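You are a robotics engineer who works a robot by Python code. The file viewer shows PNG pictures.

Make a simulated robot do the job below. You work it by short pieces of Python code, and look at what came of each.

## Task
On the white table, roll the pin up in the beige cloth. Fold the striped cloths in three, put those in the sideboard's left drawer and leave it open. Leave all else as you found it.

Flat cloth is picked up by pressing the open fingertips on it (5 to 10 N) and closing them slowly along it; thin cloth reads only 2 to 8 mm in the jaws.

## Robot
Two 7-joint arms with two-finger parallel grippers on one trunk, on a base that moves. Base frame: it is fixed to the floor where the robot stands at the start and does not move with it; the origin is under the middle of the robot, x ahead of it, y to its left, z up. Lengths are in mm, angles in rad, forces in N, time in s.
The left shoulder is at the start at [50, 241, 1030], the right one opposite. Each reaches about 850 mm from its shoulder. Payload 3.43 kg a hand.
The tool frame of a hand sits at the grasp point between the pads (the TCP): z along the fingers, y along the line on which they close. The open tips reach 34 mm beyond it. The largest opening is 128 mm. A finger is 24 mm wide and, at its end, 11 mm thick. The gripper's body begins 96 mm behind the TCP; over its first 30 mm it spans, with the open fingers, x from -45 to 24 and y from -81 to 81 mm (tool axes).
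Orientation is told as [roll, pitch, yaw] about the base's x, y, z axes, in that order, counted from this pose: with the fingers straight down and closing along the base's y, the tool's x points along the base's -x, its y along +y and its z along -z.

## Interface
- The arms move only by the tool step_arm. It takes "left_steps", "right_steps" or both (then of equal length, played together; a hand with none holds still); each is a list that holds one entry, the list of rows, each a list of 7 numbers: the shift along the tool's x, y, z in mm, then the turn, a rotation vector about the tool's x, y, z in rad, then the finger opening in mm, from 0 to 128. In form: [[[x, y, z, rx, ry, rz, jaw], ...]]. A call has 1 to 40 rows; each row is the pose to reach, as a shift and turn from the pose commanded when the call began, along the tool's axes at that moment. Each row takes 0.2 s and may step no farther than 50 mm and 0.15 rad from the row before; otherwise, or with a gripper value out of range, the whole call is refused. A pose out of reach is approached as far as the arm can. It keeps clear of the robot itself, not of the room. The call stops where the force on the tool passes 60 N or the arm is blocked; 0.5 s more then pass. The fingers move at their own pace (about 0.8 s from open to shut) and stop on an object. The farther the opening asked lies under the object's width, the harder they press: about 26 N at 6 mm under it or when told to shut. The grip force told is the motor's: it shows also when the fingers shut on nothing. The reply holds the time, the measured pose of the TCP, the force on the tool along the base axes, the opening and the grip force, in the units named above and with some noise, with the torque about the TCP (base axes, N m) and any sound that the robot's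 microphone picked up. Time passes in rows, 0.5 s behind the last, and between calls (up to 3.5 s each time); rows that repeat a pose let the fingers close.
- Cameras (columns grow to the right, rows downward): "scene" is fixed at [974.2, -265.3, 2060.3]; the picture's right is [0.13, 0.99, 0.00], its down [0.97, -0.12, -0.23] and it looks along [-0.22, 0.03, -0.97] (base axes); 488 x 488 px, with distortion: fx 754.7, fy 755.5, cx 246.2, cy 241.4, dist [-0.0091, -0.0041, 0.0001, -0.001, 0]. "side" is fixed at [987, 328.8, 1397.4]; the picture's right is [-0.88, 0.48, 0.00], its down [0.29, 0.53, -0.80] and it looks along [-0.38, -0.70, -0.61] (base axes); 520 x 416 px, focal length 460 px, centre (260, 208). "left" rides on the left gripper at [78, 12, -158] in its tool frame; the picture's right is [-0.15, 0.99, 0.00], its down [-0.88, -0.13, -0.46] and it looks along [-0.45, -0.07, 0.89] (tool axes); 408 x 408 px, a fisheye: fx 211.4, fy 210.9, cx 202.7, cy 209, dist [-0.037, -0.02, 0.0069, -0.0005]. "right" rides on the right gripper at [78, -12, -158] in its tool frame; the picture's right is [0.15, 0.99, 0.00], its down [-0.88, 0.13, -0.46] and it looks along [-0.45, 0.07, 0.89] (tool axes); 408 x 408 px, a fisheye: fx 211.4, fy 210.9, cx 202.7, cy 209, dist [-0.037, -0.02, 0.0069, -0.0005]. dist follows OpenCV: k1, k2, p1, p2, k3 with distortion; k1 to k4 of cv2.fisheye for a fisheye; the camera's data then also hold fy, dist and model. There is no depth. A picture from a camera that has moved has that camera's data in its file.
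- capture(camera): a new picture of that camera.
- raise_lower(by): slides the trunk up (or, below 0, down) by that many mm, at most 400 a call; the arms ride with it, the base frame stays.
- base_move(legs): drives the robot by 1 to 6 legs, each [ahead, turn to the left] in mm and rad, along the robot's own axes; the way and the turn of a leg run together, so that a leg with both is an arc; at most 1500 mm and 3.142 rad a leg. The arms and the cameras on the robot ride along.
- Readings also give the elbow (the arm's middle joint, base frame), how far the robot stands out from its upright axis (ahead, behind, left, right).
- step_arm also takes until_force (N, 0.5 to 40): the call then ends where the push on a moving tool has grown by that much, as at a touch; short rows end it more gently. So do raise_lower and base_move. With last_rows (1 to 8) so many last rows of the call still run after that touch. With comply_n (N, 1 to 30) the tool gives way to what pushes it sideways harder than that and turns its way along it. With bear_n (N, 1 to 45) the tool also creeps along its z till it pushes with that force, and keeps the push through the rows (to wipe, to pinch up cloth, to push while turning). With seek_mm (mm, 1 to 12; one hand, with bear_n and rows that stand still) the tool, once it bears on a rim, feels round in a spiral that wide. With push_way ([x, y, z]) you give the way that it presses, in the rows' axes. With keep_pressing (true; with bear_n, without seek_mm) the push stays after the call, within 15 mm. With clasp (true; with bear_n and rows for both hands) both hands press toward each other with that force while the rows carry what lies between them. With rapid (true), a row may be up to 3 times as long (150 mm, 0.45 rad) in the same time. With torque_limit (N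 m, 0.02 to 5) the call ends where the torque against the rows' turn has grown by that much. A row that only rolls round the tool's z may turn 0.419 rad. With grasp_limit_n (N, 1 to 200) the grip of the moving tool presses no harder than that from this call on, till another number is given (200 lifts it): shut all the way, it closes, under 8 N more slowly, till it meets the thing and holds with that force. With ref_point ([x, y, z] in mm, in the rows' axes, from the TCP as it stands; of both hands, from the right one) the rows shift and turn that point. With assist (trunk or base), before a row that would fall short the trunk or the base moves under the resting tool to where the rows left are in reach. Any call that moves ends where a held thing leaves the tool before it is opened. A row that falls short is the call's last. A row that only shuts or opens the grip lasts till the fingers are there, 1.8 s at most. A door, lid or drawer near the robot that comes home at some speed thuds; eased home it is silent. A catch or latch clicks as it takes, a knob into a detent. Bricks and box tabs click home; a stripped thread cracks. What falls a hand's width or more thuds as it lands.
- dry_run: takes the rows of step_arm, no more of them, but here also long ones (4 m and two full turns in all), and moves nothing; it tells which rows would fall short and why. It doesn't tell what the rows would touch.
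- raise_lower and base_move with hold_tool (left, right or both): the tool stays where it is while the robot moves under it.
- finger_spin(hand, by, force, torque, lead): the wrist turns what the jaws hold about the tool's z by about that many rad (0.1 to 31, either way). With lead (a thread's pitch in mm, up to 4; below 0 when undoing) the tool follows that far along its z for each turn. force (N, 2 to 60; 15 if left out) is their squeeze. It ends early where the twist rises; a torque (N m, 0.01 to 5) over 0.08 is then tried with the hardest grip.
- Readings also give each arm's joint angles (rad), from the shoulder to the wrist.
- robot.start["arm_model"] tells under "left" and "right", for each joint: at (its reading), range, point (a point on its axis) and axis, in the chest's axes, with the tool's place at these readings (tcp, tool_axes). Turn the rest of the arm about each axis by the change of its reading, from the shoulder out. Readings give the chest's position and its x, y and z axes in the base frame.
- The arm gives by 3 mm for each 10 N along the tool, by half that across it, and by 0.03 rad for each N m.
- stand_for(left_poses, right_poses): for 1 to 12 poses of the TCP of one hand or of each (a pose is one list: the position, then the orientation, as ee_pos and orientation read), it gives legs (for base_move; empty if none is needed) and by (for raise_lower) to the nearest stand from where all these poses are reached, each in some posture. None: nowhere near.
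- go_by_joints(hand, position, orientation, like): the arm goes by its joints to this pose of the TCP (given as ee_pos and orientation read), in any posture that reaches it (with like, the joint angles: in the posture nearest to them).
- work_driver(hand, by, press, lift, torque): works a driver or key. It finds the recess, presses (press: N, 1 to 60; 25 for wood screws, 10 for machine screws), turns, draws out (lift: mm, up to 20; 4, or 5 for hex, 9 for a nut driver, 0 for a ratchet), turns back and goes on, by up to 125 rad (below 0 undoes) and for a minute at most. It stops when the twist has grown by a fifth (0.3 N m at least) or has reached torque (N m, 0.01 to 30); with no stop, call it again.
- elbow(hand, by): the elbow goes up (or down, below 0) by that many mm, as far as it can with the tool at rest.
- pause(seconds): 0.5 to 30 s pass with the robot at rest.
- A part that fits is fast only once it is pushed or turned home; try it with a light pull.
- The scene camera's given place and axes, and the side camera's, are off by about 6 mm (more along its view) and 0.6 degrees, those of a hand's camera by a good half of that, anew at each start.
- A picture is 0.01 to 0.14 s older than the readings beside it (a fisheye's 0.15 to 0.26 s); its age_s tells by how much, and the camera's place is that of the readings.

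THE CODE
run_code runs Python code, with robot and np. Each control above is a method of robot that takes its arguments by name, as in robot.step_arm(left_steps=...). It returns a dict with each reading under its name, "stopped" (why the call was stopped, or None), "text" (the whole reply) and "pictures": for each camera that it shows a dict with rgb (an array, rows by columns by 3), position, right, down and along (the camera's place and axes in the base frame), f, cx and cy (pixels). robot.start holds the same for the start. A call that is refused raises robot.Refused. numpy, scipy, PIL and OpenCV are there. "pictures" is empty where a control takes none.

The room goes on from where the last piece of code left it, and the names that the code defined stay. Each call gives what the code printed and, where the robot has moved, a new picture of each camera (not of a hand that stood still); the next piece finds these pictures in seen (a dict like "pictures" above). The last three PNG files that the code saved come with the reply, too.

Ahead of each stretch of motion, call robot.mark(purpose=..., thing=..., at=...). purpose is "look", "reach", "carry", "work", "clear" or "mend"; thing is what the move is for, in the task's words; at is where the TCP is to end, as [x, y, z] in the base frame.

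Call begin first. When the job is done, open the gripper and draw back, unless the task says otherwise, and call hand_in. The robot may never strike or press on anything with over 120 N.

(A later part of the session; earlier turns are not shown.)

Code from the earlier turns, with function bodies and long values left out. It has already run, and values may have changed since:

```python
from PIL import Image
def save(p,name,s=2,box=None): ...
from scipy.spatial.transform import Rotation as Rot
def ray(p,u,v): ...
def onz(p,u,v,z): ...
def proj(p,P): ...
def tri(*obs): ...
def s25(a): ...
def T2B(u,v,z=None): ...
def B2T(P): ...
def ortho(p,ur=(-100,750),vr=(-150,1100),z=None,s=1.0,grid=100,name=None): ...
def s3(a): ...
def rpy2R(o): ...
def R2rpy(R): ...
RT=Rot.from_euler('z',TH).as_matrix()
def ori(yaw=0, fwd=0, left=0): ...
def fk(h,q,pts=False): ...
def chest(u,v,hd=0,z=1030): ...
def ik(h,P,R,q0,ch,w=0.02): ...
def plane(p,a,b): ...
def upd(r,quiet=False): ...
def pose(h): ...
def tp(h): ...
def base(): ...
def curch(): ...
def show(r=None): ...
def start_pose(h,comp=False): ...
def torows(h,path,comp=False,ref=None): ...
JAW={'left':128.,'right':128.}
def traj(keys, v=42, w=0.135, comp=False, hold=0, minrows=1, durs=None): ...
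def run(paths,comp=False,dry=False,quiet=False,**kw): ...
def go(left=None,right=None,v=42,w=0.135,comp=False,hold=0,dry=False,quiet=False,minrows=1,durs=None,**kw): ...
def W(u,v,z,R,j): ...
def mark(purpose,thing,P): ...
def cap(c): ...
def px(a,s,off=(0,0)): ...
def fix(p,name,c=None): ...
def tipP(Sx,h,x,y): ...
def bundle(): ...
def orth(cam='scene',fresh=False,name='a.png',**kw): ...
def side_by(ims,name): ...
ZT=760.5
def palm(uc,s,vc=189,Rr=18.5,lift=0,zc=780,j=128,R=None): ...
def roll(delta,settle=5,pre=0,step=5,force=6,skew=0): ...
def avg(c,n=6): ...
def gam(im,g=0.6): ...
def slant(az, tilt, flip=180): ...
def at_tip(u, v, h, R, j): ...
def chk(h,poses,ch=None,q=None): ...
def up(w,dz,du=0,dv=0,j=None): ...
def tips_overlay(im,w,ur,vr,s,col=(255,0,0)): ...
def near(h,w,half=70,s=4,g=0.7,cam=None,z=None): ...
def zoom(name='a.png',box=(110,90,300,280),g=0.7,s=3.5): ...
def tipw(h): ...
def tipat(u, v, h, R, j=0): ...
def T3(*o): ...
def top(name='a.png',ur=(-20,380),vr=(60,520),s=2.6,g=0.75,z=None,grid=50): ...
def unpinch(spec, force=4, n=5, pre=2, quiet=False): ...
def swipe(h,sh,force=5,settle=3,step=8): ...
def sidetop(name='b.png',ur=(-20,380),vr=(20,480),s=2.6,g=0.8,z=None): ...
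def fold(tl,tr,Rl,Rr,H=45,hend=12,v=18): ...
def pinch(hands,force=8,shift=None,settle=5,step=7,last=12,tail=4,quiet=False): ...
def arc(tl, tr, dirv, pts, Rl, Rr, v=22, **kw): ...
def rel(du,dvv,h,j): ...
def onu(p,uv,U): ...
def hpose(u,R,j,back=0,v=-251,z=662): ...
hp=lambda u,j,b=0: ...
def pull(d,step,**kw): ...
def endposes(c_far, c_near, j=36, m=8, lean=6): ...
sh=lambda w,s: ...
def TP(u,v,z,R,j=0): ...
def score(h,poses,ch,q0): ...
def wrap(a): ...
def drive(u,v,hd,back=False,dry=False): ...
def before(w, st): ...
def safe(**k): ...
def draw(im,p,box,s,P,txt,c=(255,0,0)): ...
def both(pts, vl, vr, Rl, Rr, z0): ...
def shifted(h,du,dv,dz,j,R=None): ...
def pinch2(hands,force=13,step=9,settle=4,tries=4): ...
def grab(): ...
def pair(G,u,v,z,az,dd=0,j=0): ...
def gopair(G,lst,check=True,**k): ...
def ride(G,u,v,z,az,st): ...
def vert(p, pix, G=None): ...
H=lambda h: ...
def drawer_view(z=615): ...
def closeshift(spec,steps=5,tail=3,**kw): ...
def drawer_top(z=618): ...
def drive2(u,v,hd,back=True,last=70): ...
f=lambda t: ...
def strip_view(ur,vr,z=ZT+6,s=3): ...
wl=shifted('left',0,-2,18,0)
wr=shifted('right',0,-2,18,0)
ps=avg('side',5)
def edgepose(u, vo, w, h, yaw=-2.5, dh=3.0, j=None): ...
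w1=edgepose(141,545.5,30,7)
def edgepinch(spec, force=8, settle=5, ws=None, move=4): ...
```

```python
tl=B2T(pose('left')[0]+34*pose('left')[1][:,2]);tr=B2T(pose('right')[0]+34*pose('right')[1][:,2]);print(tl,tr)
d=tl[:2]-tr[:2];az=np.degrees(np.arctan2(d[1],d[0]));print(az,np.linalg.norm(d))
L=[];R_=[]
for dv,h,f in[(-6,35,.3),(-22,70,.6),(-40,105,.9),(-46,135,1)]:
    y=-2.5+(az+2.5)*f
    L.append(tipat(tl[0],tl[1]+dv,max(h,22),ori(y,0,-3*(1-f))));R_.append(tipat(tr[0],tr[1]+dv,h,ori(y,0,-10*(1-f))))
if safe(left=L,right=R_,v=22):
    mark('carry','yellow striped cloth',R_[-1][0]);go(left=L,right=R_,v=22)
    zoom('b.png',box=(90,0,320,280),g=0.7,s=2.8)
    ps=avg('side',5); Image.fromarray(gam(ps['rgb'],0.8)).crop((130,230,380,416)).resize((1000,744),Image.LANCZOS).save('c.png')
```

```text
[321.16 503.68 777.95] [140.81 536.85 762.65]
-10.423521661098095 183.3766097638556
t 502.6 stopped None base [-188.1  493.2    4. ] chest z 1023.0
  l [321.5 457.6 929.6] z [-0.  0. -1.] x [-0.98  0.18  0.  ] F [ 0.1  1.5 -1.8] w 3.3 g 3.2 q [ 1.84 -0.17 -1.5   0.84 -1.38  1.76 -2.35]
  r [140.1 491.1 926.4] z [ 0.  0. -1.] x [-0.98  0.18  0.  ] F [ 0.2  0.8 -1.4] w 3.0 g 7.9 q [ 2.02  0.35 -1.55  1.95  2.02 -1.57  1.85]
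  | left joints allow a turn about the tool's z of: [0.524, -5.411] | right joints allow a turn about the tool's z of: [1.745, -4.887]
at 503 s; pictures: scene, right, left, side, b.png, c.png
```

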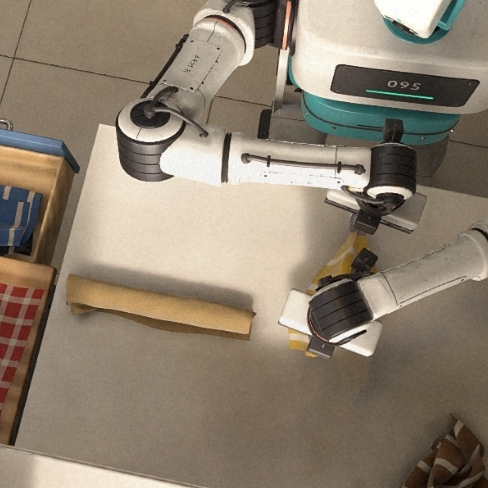

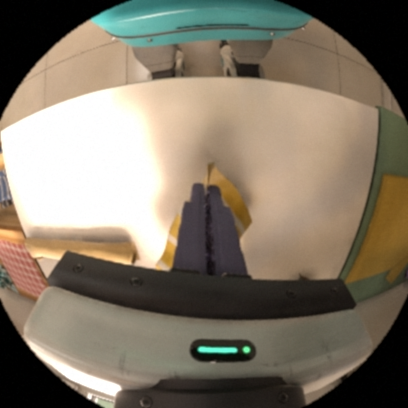

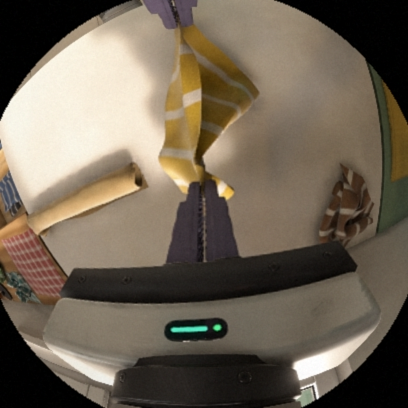

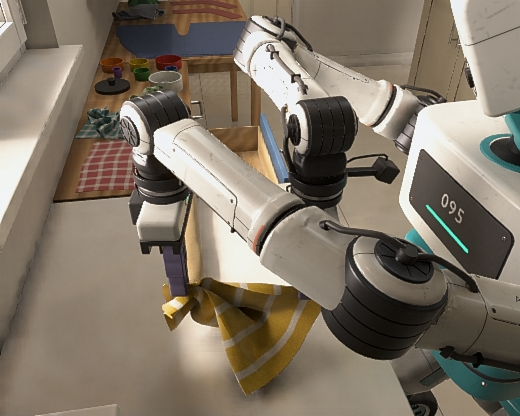

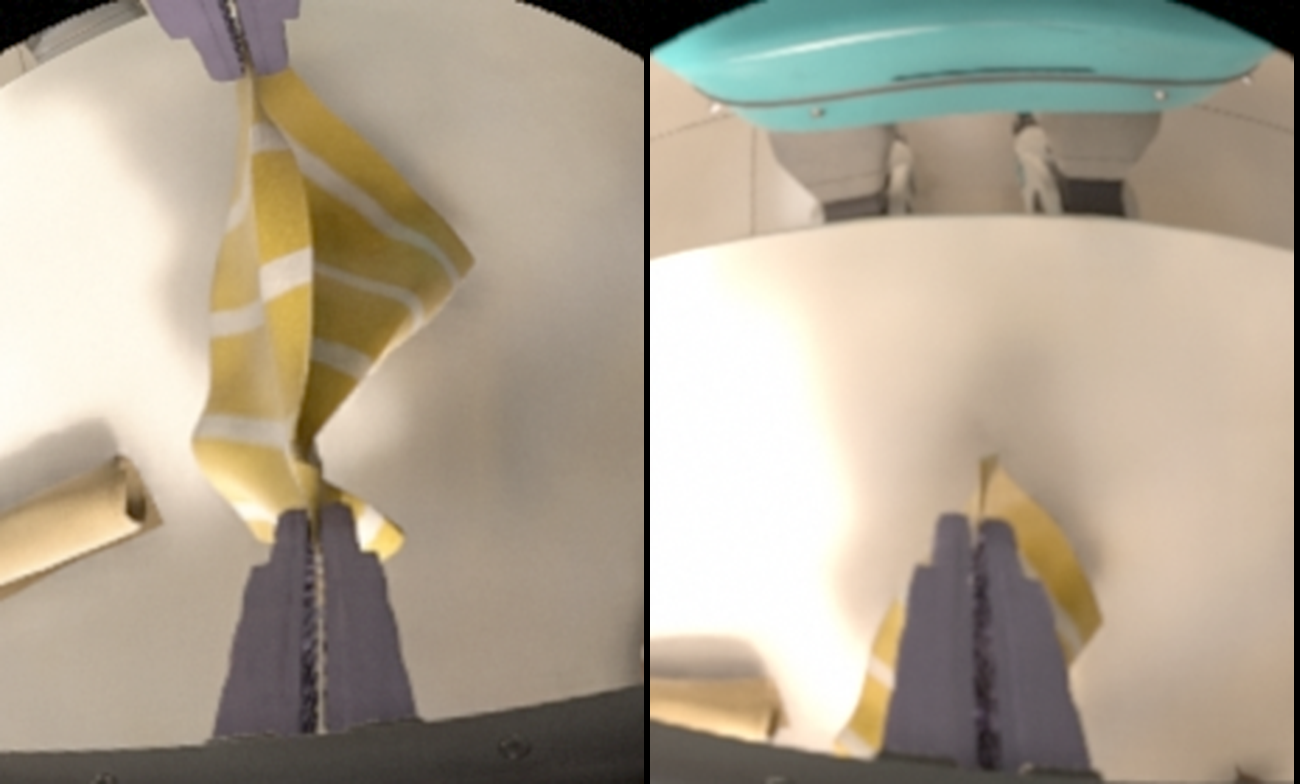

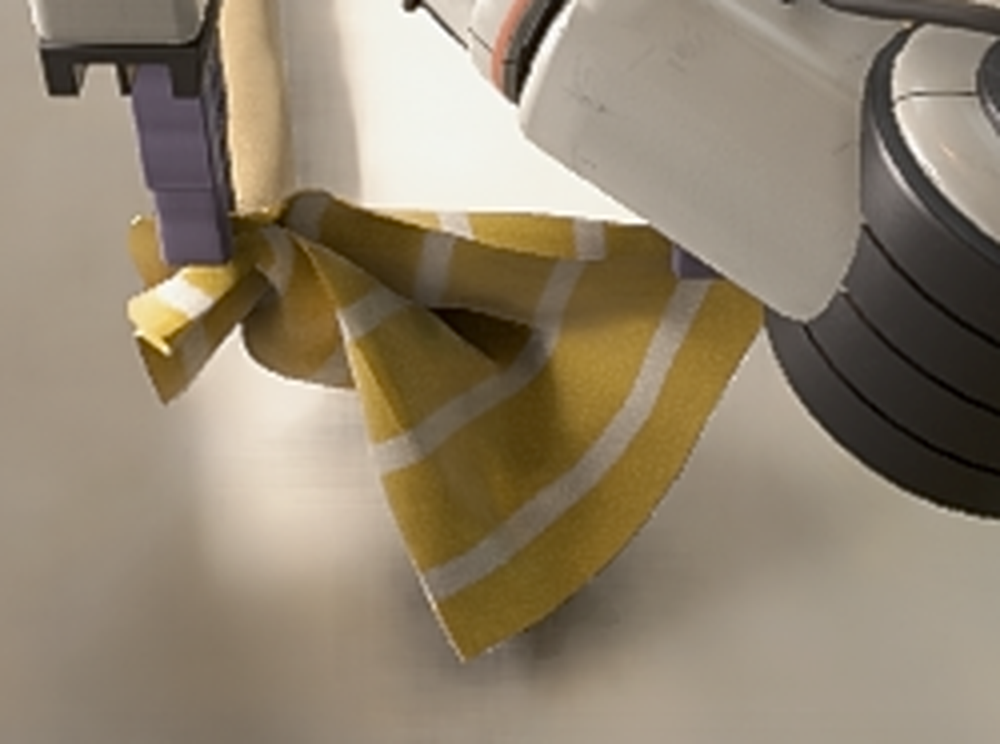

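```python
pl=avg('left',5);ps=avg('side',5);pc=avg('scene',5);pr=avg('right',5)
fl=lambda x,y:(90+x/2.8,y/2.8); fs=lambda x,y:(130+x/4,230+y/4)
for n,a,b in[('corner',(474,266),(465,660)),('s1',(458,285),(432,582)),('s2',(420,320),(378,462)),('s3',(372,368),(346,322)),('farcorner',(403,540),(165,403)),('farcorner2',(403,540),(170,350))]:
    try: print(n,T3((pl,fl(*a)),(ps,fs(*b))))
    except Exception as e: print(n,e)
Image.fromarray(gam(pl['rgb'],0.7)).crop((140,10,280,220)).resize((700,1050),Image.LANCZOS).save('a.png')
Image.fromarray(gam(ps['rgb'],0.6)).crop((150,260,330,410)).resize((1080,900),Image.LANCZOS).save('b.png')
Image.fromarray(gam(pc['rgb'],0.7)).crop((260,200,420,380)).resize((800,900),Image.LANCZOS).save('c.png')
```

```text
corner not enough values to unpack (expected 3, got 2)
s1 not enough values to unpack (expected 3, got 2)
s2 not enough values to unpack (expected 3, got 2)
s3 not enough values to unpack (expected 3, got 2)
farcorner not enough values to unpack (expected 3, got 2)
farcorner2 not enough values to unpack (expected 3, got 2)
at 503 s; pictures: a.png, b.png, c.png
```

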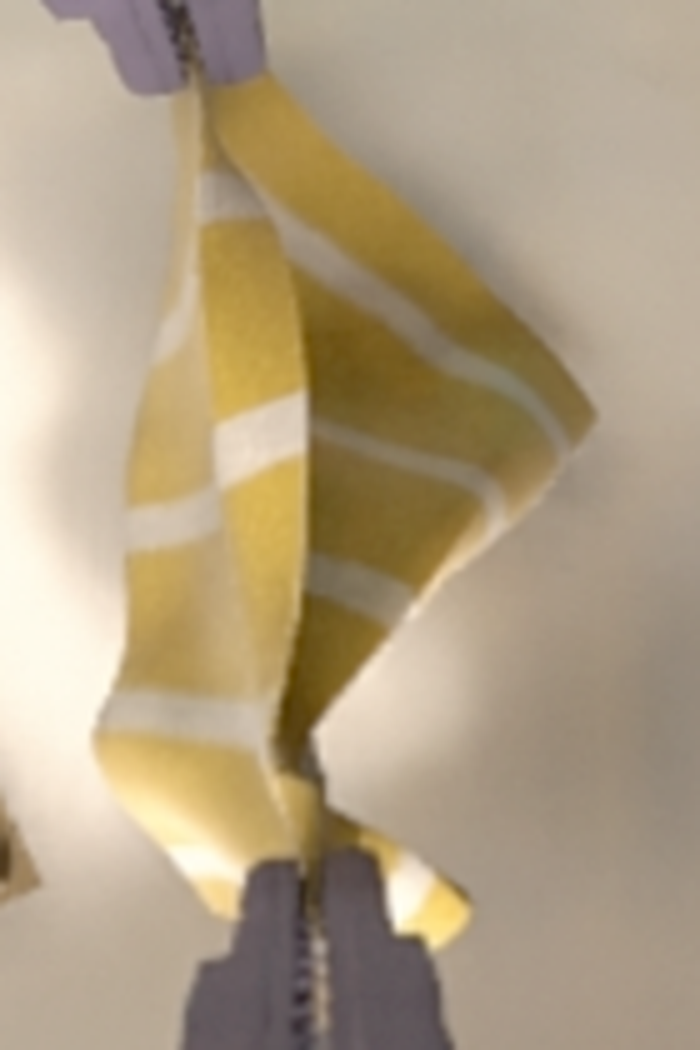

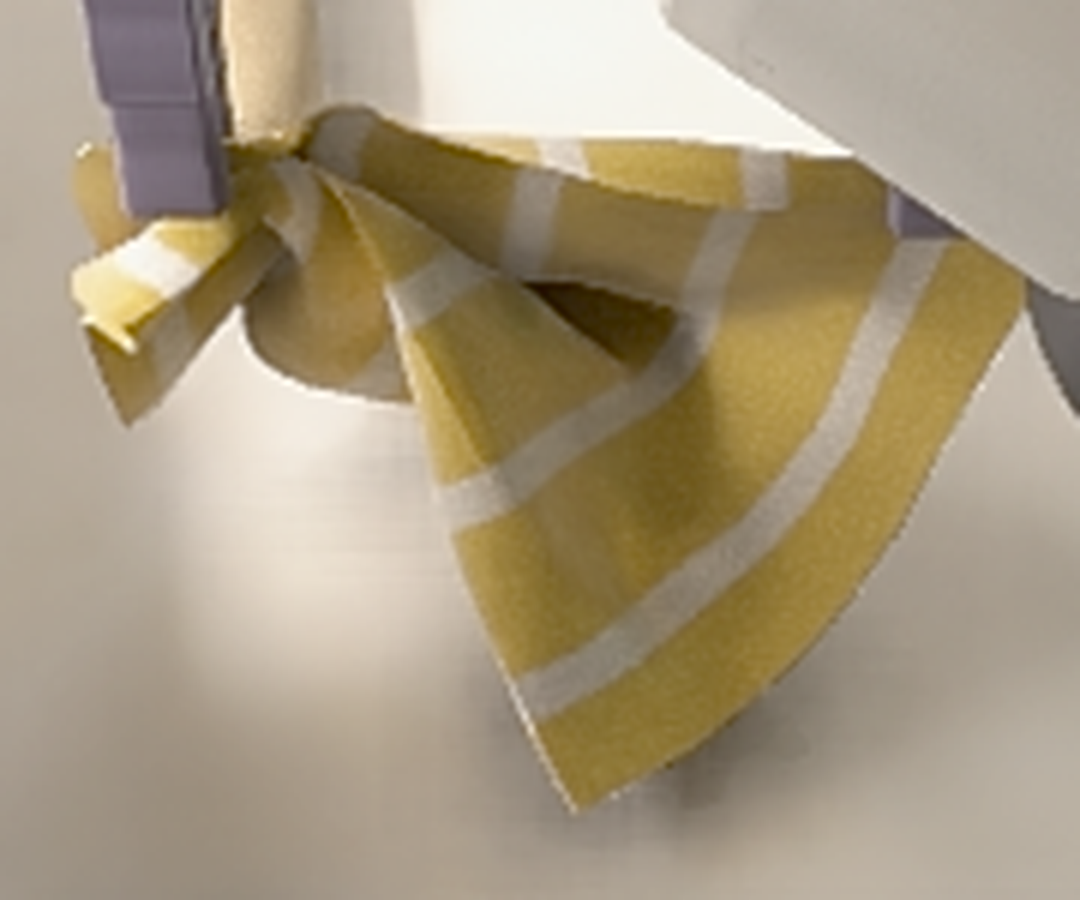

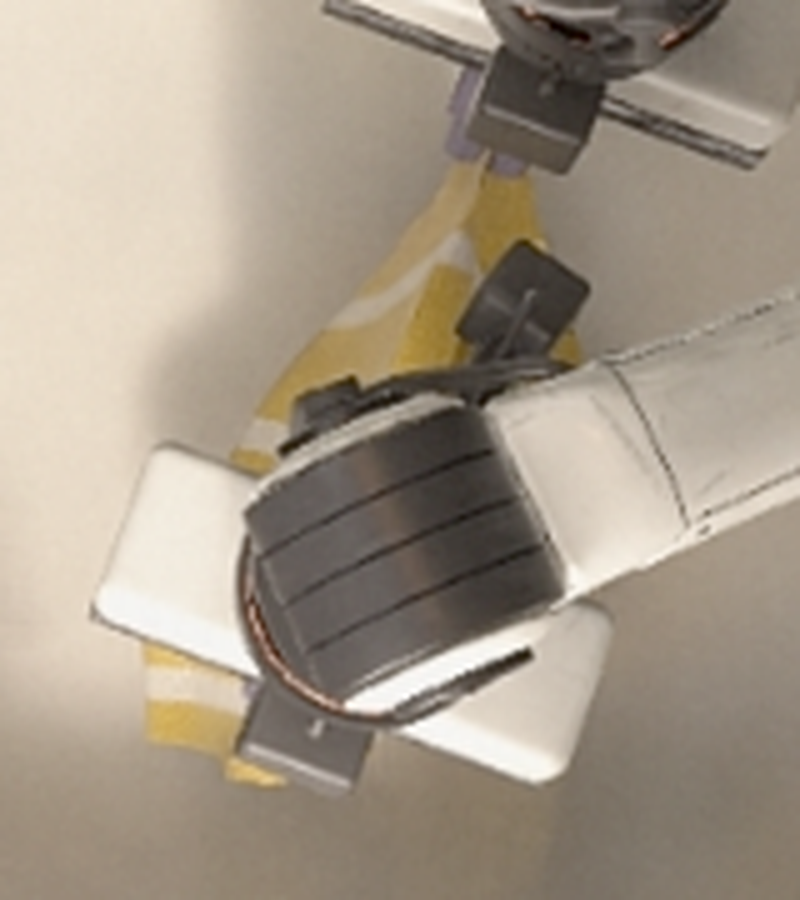

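```python
fl=lambda x,y:px((x,y),5,(140,10)); fs=lambda x,y:px((x,y),6,(150,260))
for n,a,b in[('corner',(598,415),(577,812)),('s1',(570,452),(525,700)),('s2',(500,528),(447,512)),('s3',(400,615),(402,310)),('top',(315,735),(325,175)),('farcorner',(472,910),(130,425)),('farcorner2',(472,910),(135,350)),('flap s4',(270,730),(340,110)),('flap s3',(305,420),(565,165)),('flap s2',(265,195),(765,208))]:
    print(n,T3((pl,*fl(*a)),(ps,*fs(*b))))
print(B2T(ps['position']),B2T(np.array(pl['position'])))
```

```text
corner (array([241., 571., 781.]), [0.3, 0.3])
s1 (array([251., 554., 804.]), [0.7, 0.7])
s2 (array([265., 523., 839.]), [0.9, 0.9])
s3 (array([272., 492., 878.]), [0.6, 0.6])
top (array([287., 470., 904.]), [0.3, 0.3])
farcorner (array([345., 491., 852.]), [6.0, 6.0])
farcorner2 (array([338., 490., 875.]), [2.7, 2.7])
flap s4 (array([281., 464., 919.]), [1.0, 1.0])
flap s3 (array([231., 486., 915.]), [0.5, 0.5])
flap s2 (array([184., 494., 900.]), [0.6, 0.6])
[ 285.68  937.47 1399.31] [ 246.04  483.81 1091.17]
at 503 s; pictures: none, as the robot has not moved
```

```python
Lk=[tipat(365,480,100,ori(-7,4)),tipat(400,518,62,ori(-4,7)),tipat(424,558,26,ori(-4,9)),tipat(432,577,7,ori(-4,9))]
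Rk=[tipat(185,495,112,ori(-7)),tipat(220,516,84,ori(-4)),tipat(244,562,48,ori(-4)),tipat(252,588,12,ori(-4))]
if safe(left=Lk,right=Rk,v=18):
    mark('mend','yellow striped cloth',Rk[-1][0]);go(left=Lk[:2],right=Rk[:2],v=16)
    zoom('b.png',box=(90,0,320,280),g=0.7,s=2.8)
    ps=avg('side',5); Image.fromarray(gam(ps['rgb'],0.7)).crop((80,250,300,416)).resize((1100,830),Image.LANCZOS).save('c.png')
    top('a.png',ur=(140,480),vr=(400,660))
```

```text
t 505.3 stopped None base [-188.1  493.2    4. ] chest z 1022.4
  l [396.5 517.3 856.6] z [ 0.13  0.   -0.99] x [-0.99  0.08 -0.13] F [1.4 0.4 0.1] w 3.3 g 3.5 q [ 1.72 -0.05 -1.6   0.85 -1.53  1.56 -2.38]
  r [220.  515.6 877.9] z [ 0. -0. -1.] x [-1.    0.07 -0.  ] F [-0.4 -1.1  0.2] w 3.0 g 7.2 q [ 1.89  0.26 -1.65  1.68  1.88 -1.54  1.54]
  | left joints allow a turn about the tool's z of: [0.524, -5.411] | right joints allow a turn about the tool's z of: [1.745, -3.142]
at 505 s; pictures: scene, right, left, side, b.png, c.png, a.png
```

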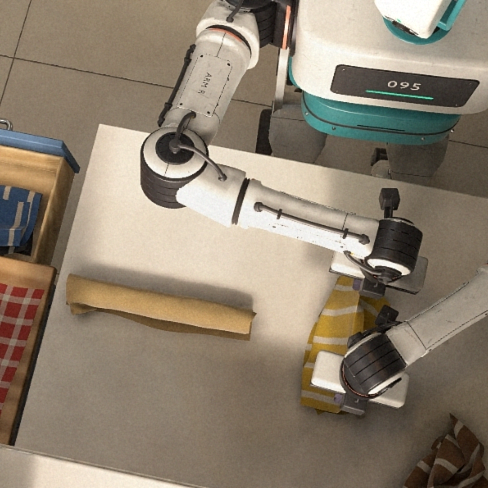

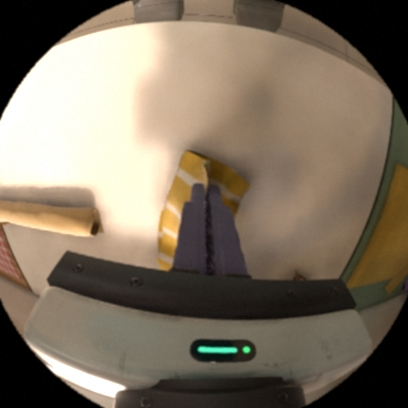

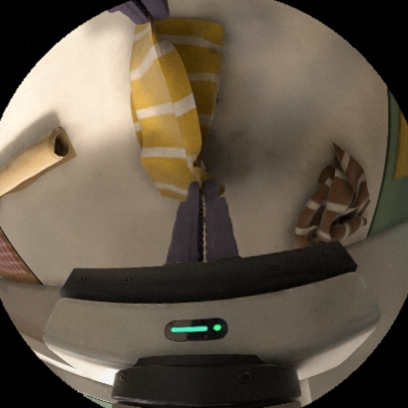

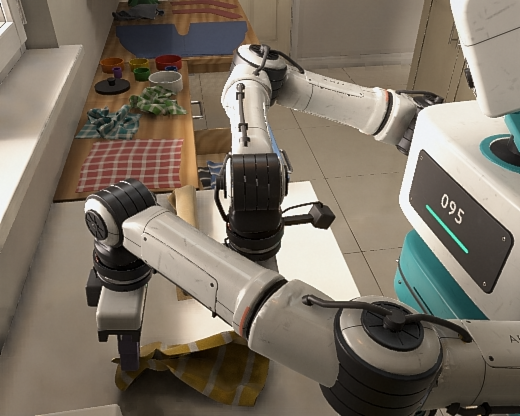

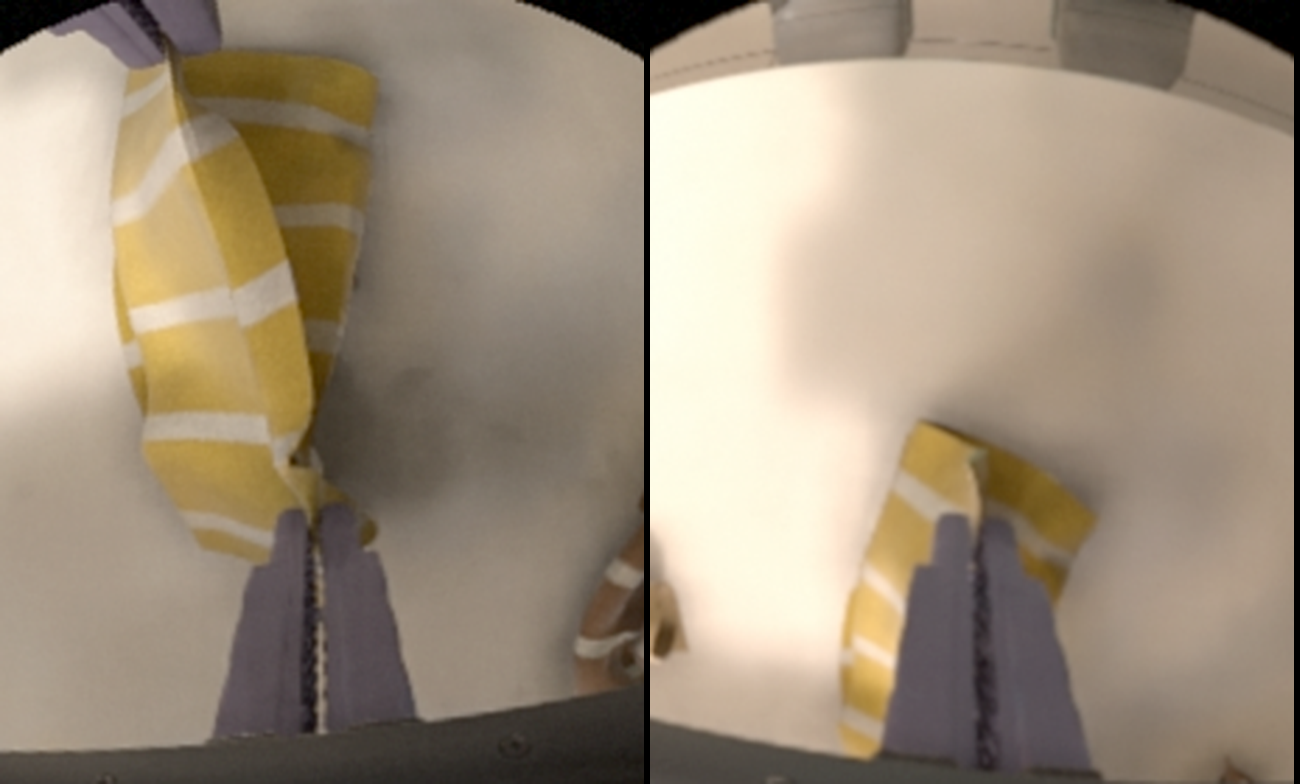

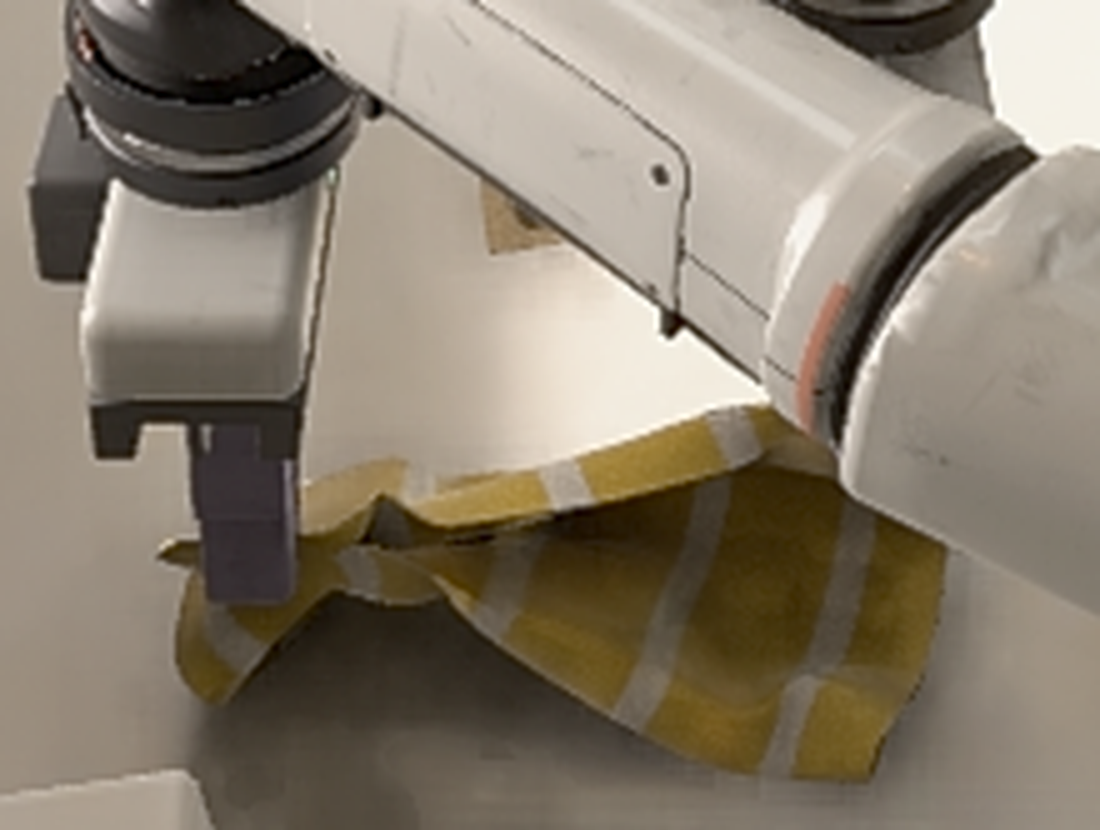

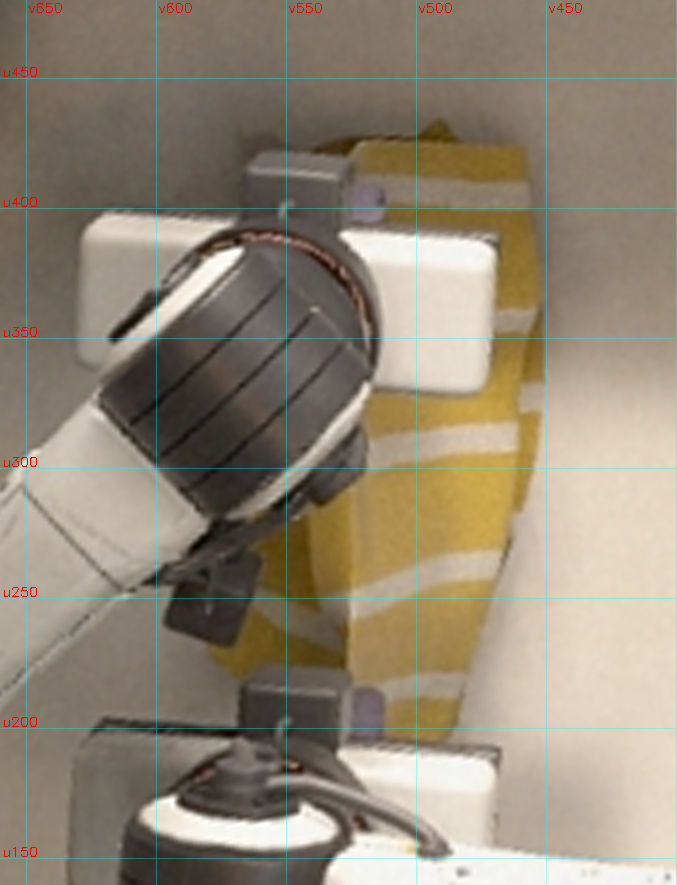

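```python
Lk=[tipat(418,545,36,ori(-4,9)),tipat(430,570,12,ori(-4,9))]
Rk=[tipat(238,532,62,ori(-4)),tipat(250,552,38,ori(-4))]
go(left=Lk,right=Rk,v=14)
zoom('b.png',box=(90,0,320,280),g=0.7,s=2.8)
strip_view((190,480),(440,640),s=2.4)
ps=avg('side',5); Image.fromarray(gam(ps['rgb'],0.7)).crop((60,280,280,416)).resize((1100,680),Image.LANCZOS).save('c.png')
```

```text
t 507.2 stopped None base [-188.1  493.2    4. ] chest z 1022.4
  l [424.6 570.6 806.2] z [ 0.15 -0.   -0.99] x [-0.99  0.07 -0.15] F [ 0.5 -0.9  0.6] w 3.3 g 3.3 q [ 1.64  0.05 -1.64  0.87 -1.58  1.44 -2.46]
  r [250.5 552.7 833.1] z [ 0.  0. -1.] x [-1.    0.07  0.  ] F [-0.8 -1.1  0.9] w 3.0 g 7.3 q [ 1.79  0.13 -1.7   1.49  1.8  -1.49  1.48]
  | left joints allow a turn about the tool's z of: [0.524, -5.411] | right joints allow a turn about the tool's z of: [1.571, -3.142]
at 507 s; pictures: scene, right, left, side, b.png, a.png, c.png
```

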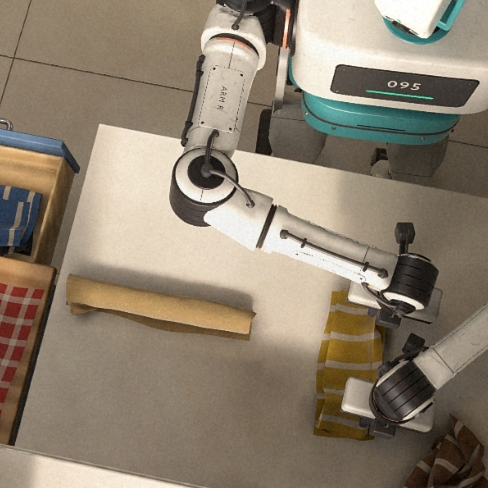

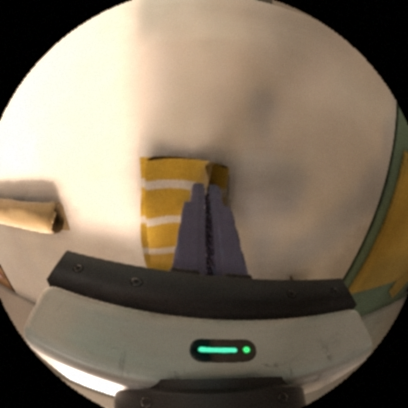

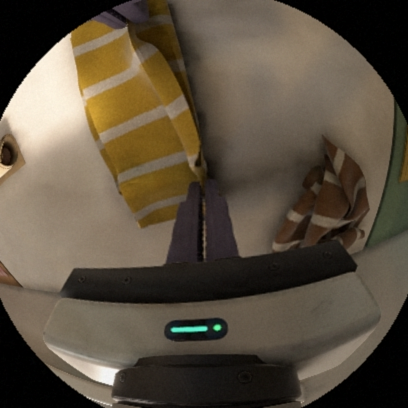

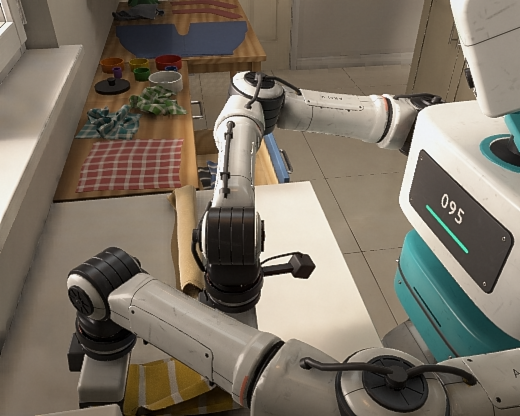

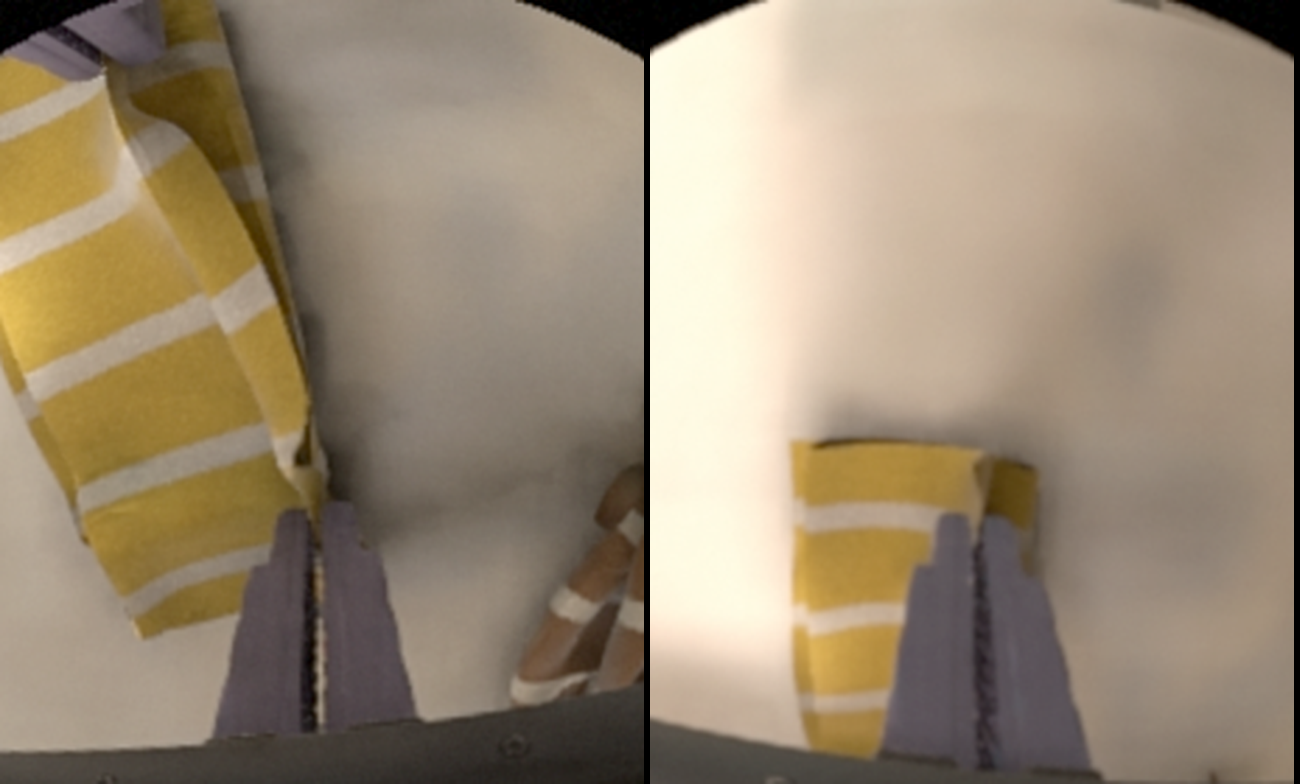

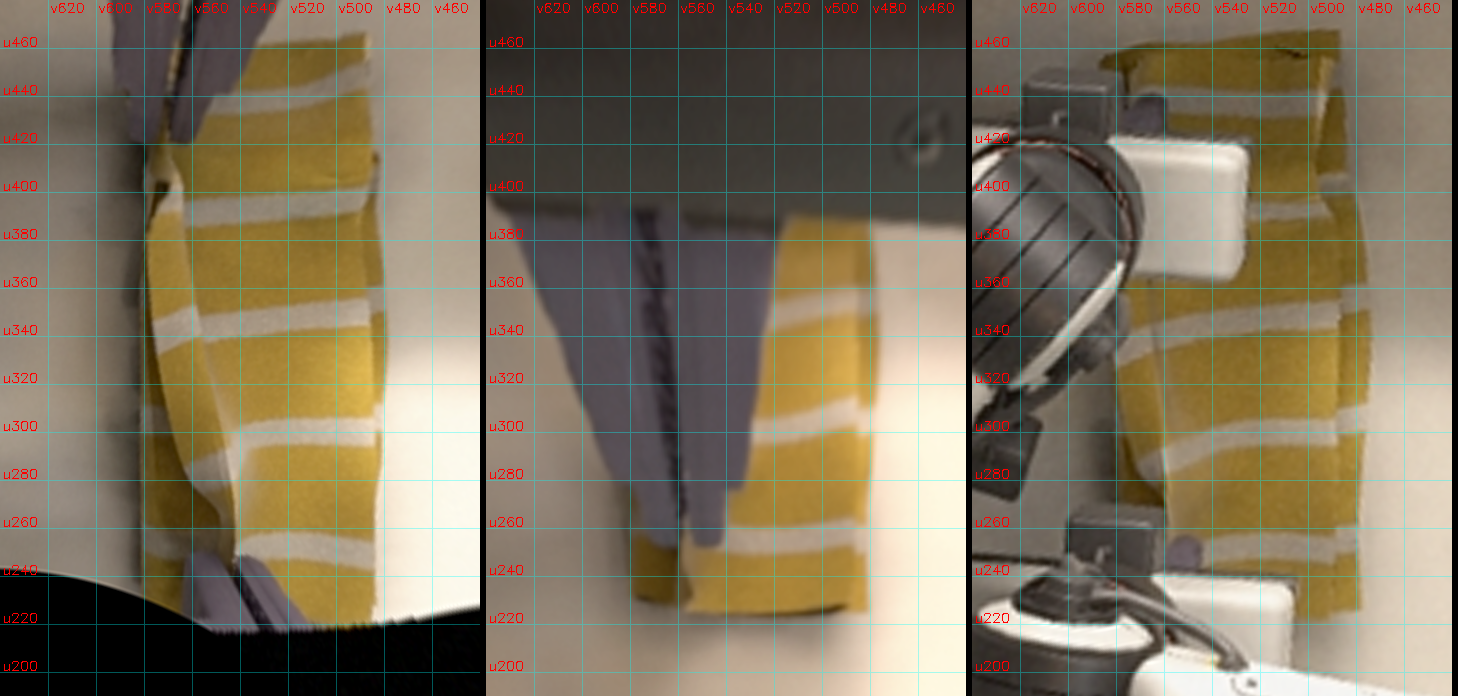

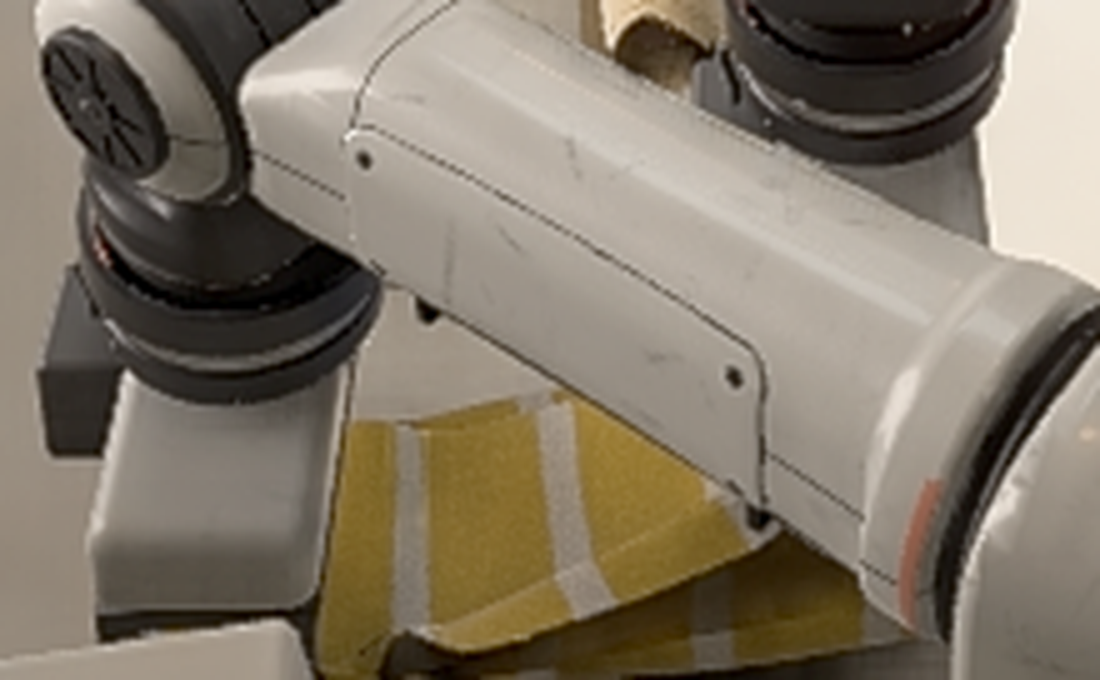

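```python
Rr=ori(-3,0,-1)
Rk=[tipat(252,542,18,Rr),tipat(253,538,8,Rr),tipat(253,542,7,Rr,22),tipat(253,547,7,Rr,42)]
go(right=Rk,v=12,durs=[2,1,1,1])
strip_view((190,380),(440,620),s=2.6)
zoom('b.png',box=(110,90,300,280),g=0.7,s=3.5)
```

```text
t 508.7 stopped None base [-188.1  493.2    4. ] chest z 1022.3
  l [424.6 570.6 806.2] z [ 0.15 -0.   -0.99] x [-0.99  0.07 -0.15] F [ 0.6 -0.8  0.6] w 3.3 g 3.2 q [ 1.64  0.05 -1.64  0.87 -1.58  1.44 -2.46]
  r [252.6 547.2 801.3] z [ 0.   -0.02 -1.  ] x [-1.    0.05 -0.  ] F [ 0.7 -0.9  0. ] w 42.5 g 0.1 q [ 1.76  0.13 -1.75  1.49  1.76 -1.45  1.46]
  | right joints allow a turn about the tool's z of: [1.571, -4.363]
at 509 s; pictures: scene, right, side, a.png, b.png
```

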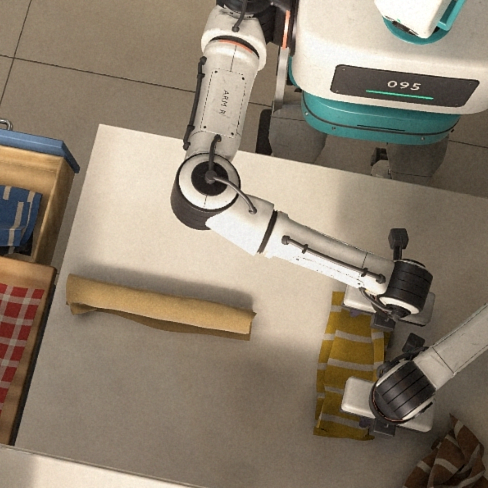

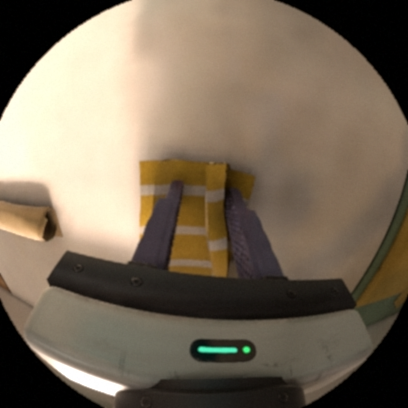

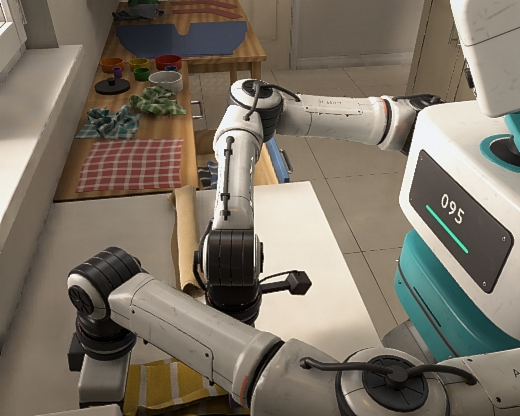

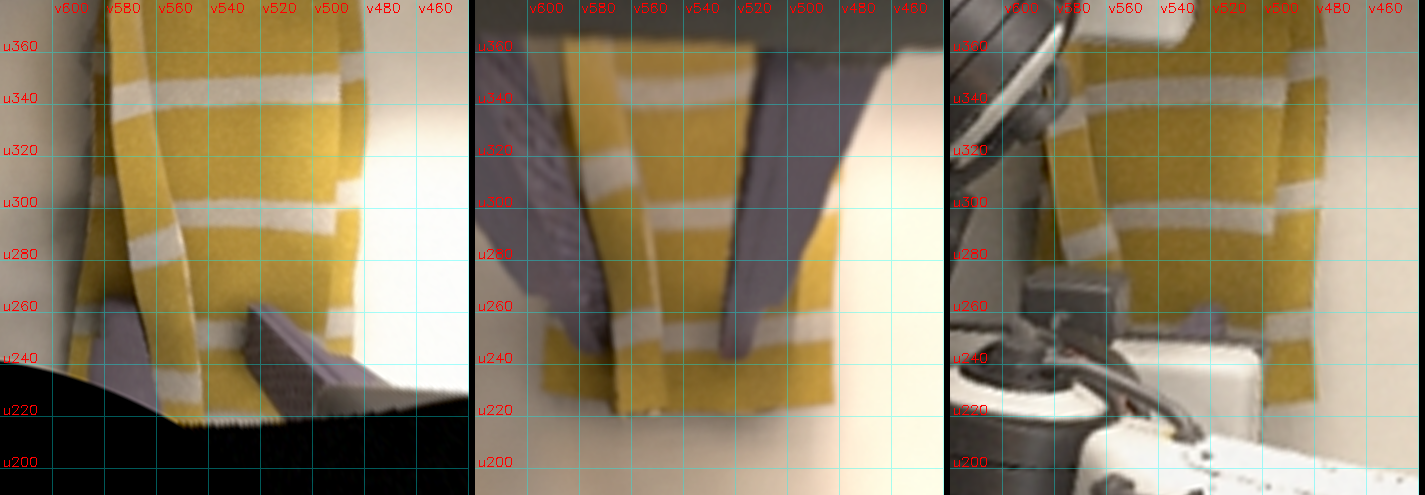

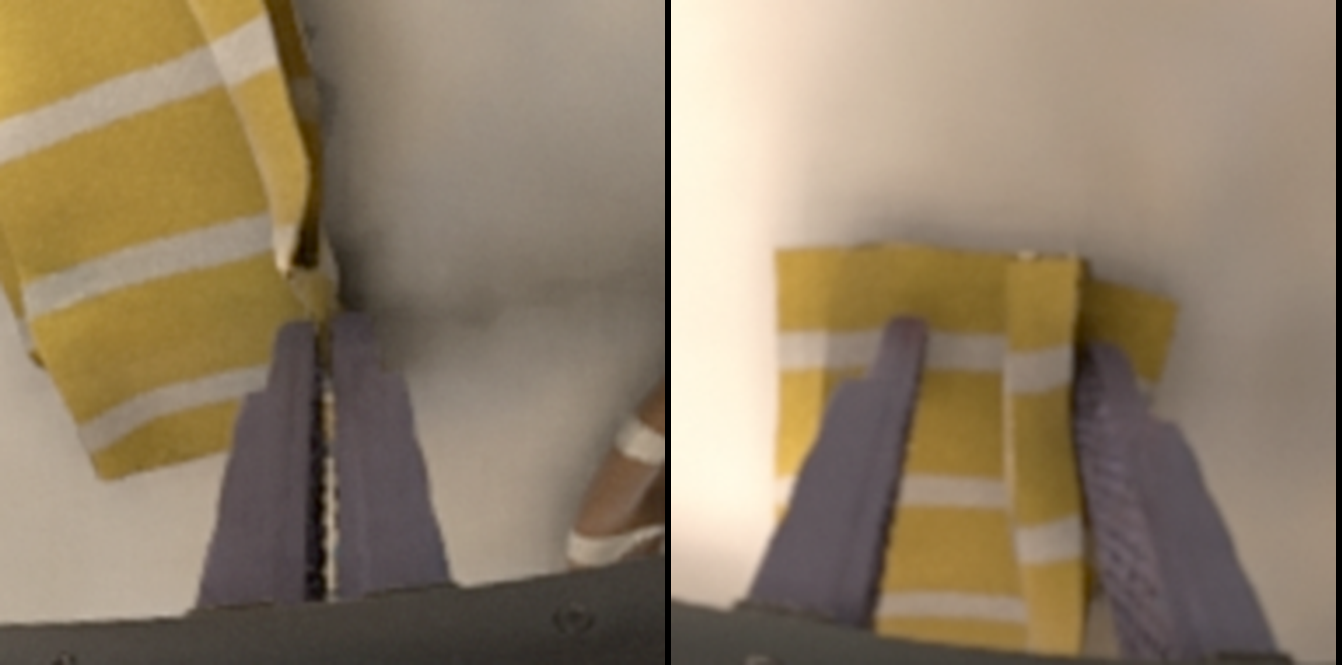

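```python
Rk=[tipat(254,552,13,Rr,42),tipat(255,561,11,Rr,42),tipat(255,561,5,Rr,42)]
go(right=Rk,v=12,durs=[1,1,1],quiet=True)
pinch2(['right'],force=10,step=8,settle=4)
strip_view((190,380),(440,620),s=2.6)
zoom('b.png',box=(110,90,300,280),g=0.7,s=3.5)
```

```text
t 513.9 stopped None base [-188.1  493.2    4. ] chest z 1022.3
  l [424.1 570.4 806.6] z [ 0.15 -0.   -0.99] x [-0.99  0.07 -0.15] F [ 0.6 -0.8  0.4] w 3.3 g 3.6 q [ 1.64  0.05 -1.64  0.87 -1.58  1.44 -2.46]
  r [255.2 561.5 797.1] z [ 0.   -0.02 -1.  ] x [-1.    0.05 -0.  ] F [-1.1 -0.5  9.4] w 9.6 g 24.4 q [ 1.74  0.08 -1.75  1.43  1.75 -1.45  1.44]
at 514 s; pictures: scene, right, side, a.png, b.png
```

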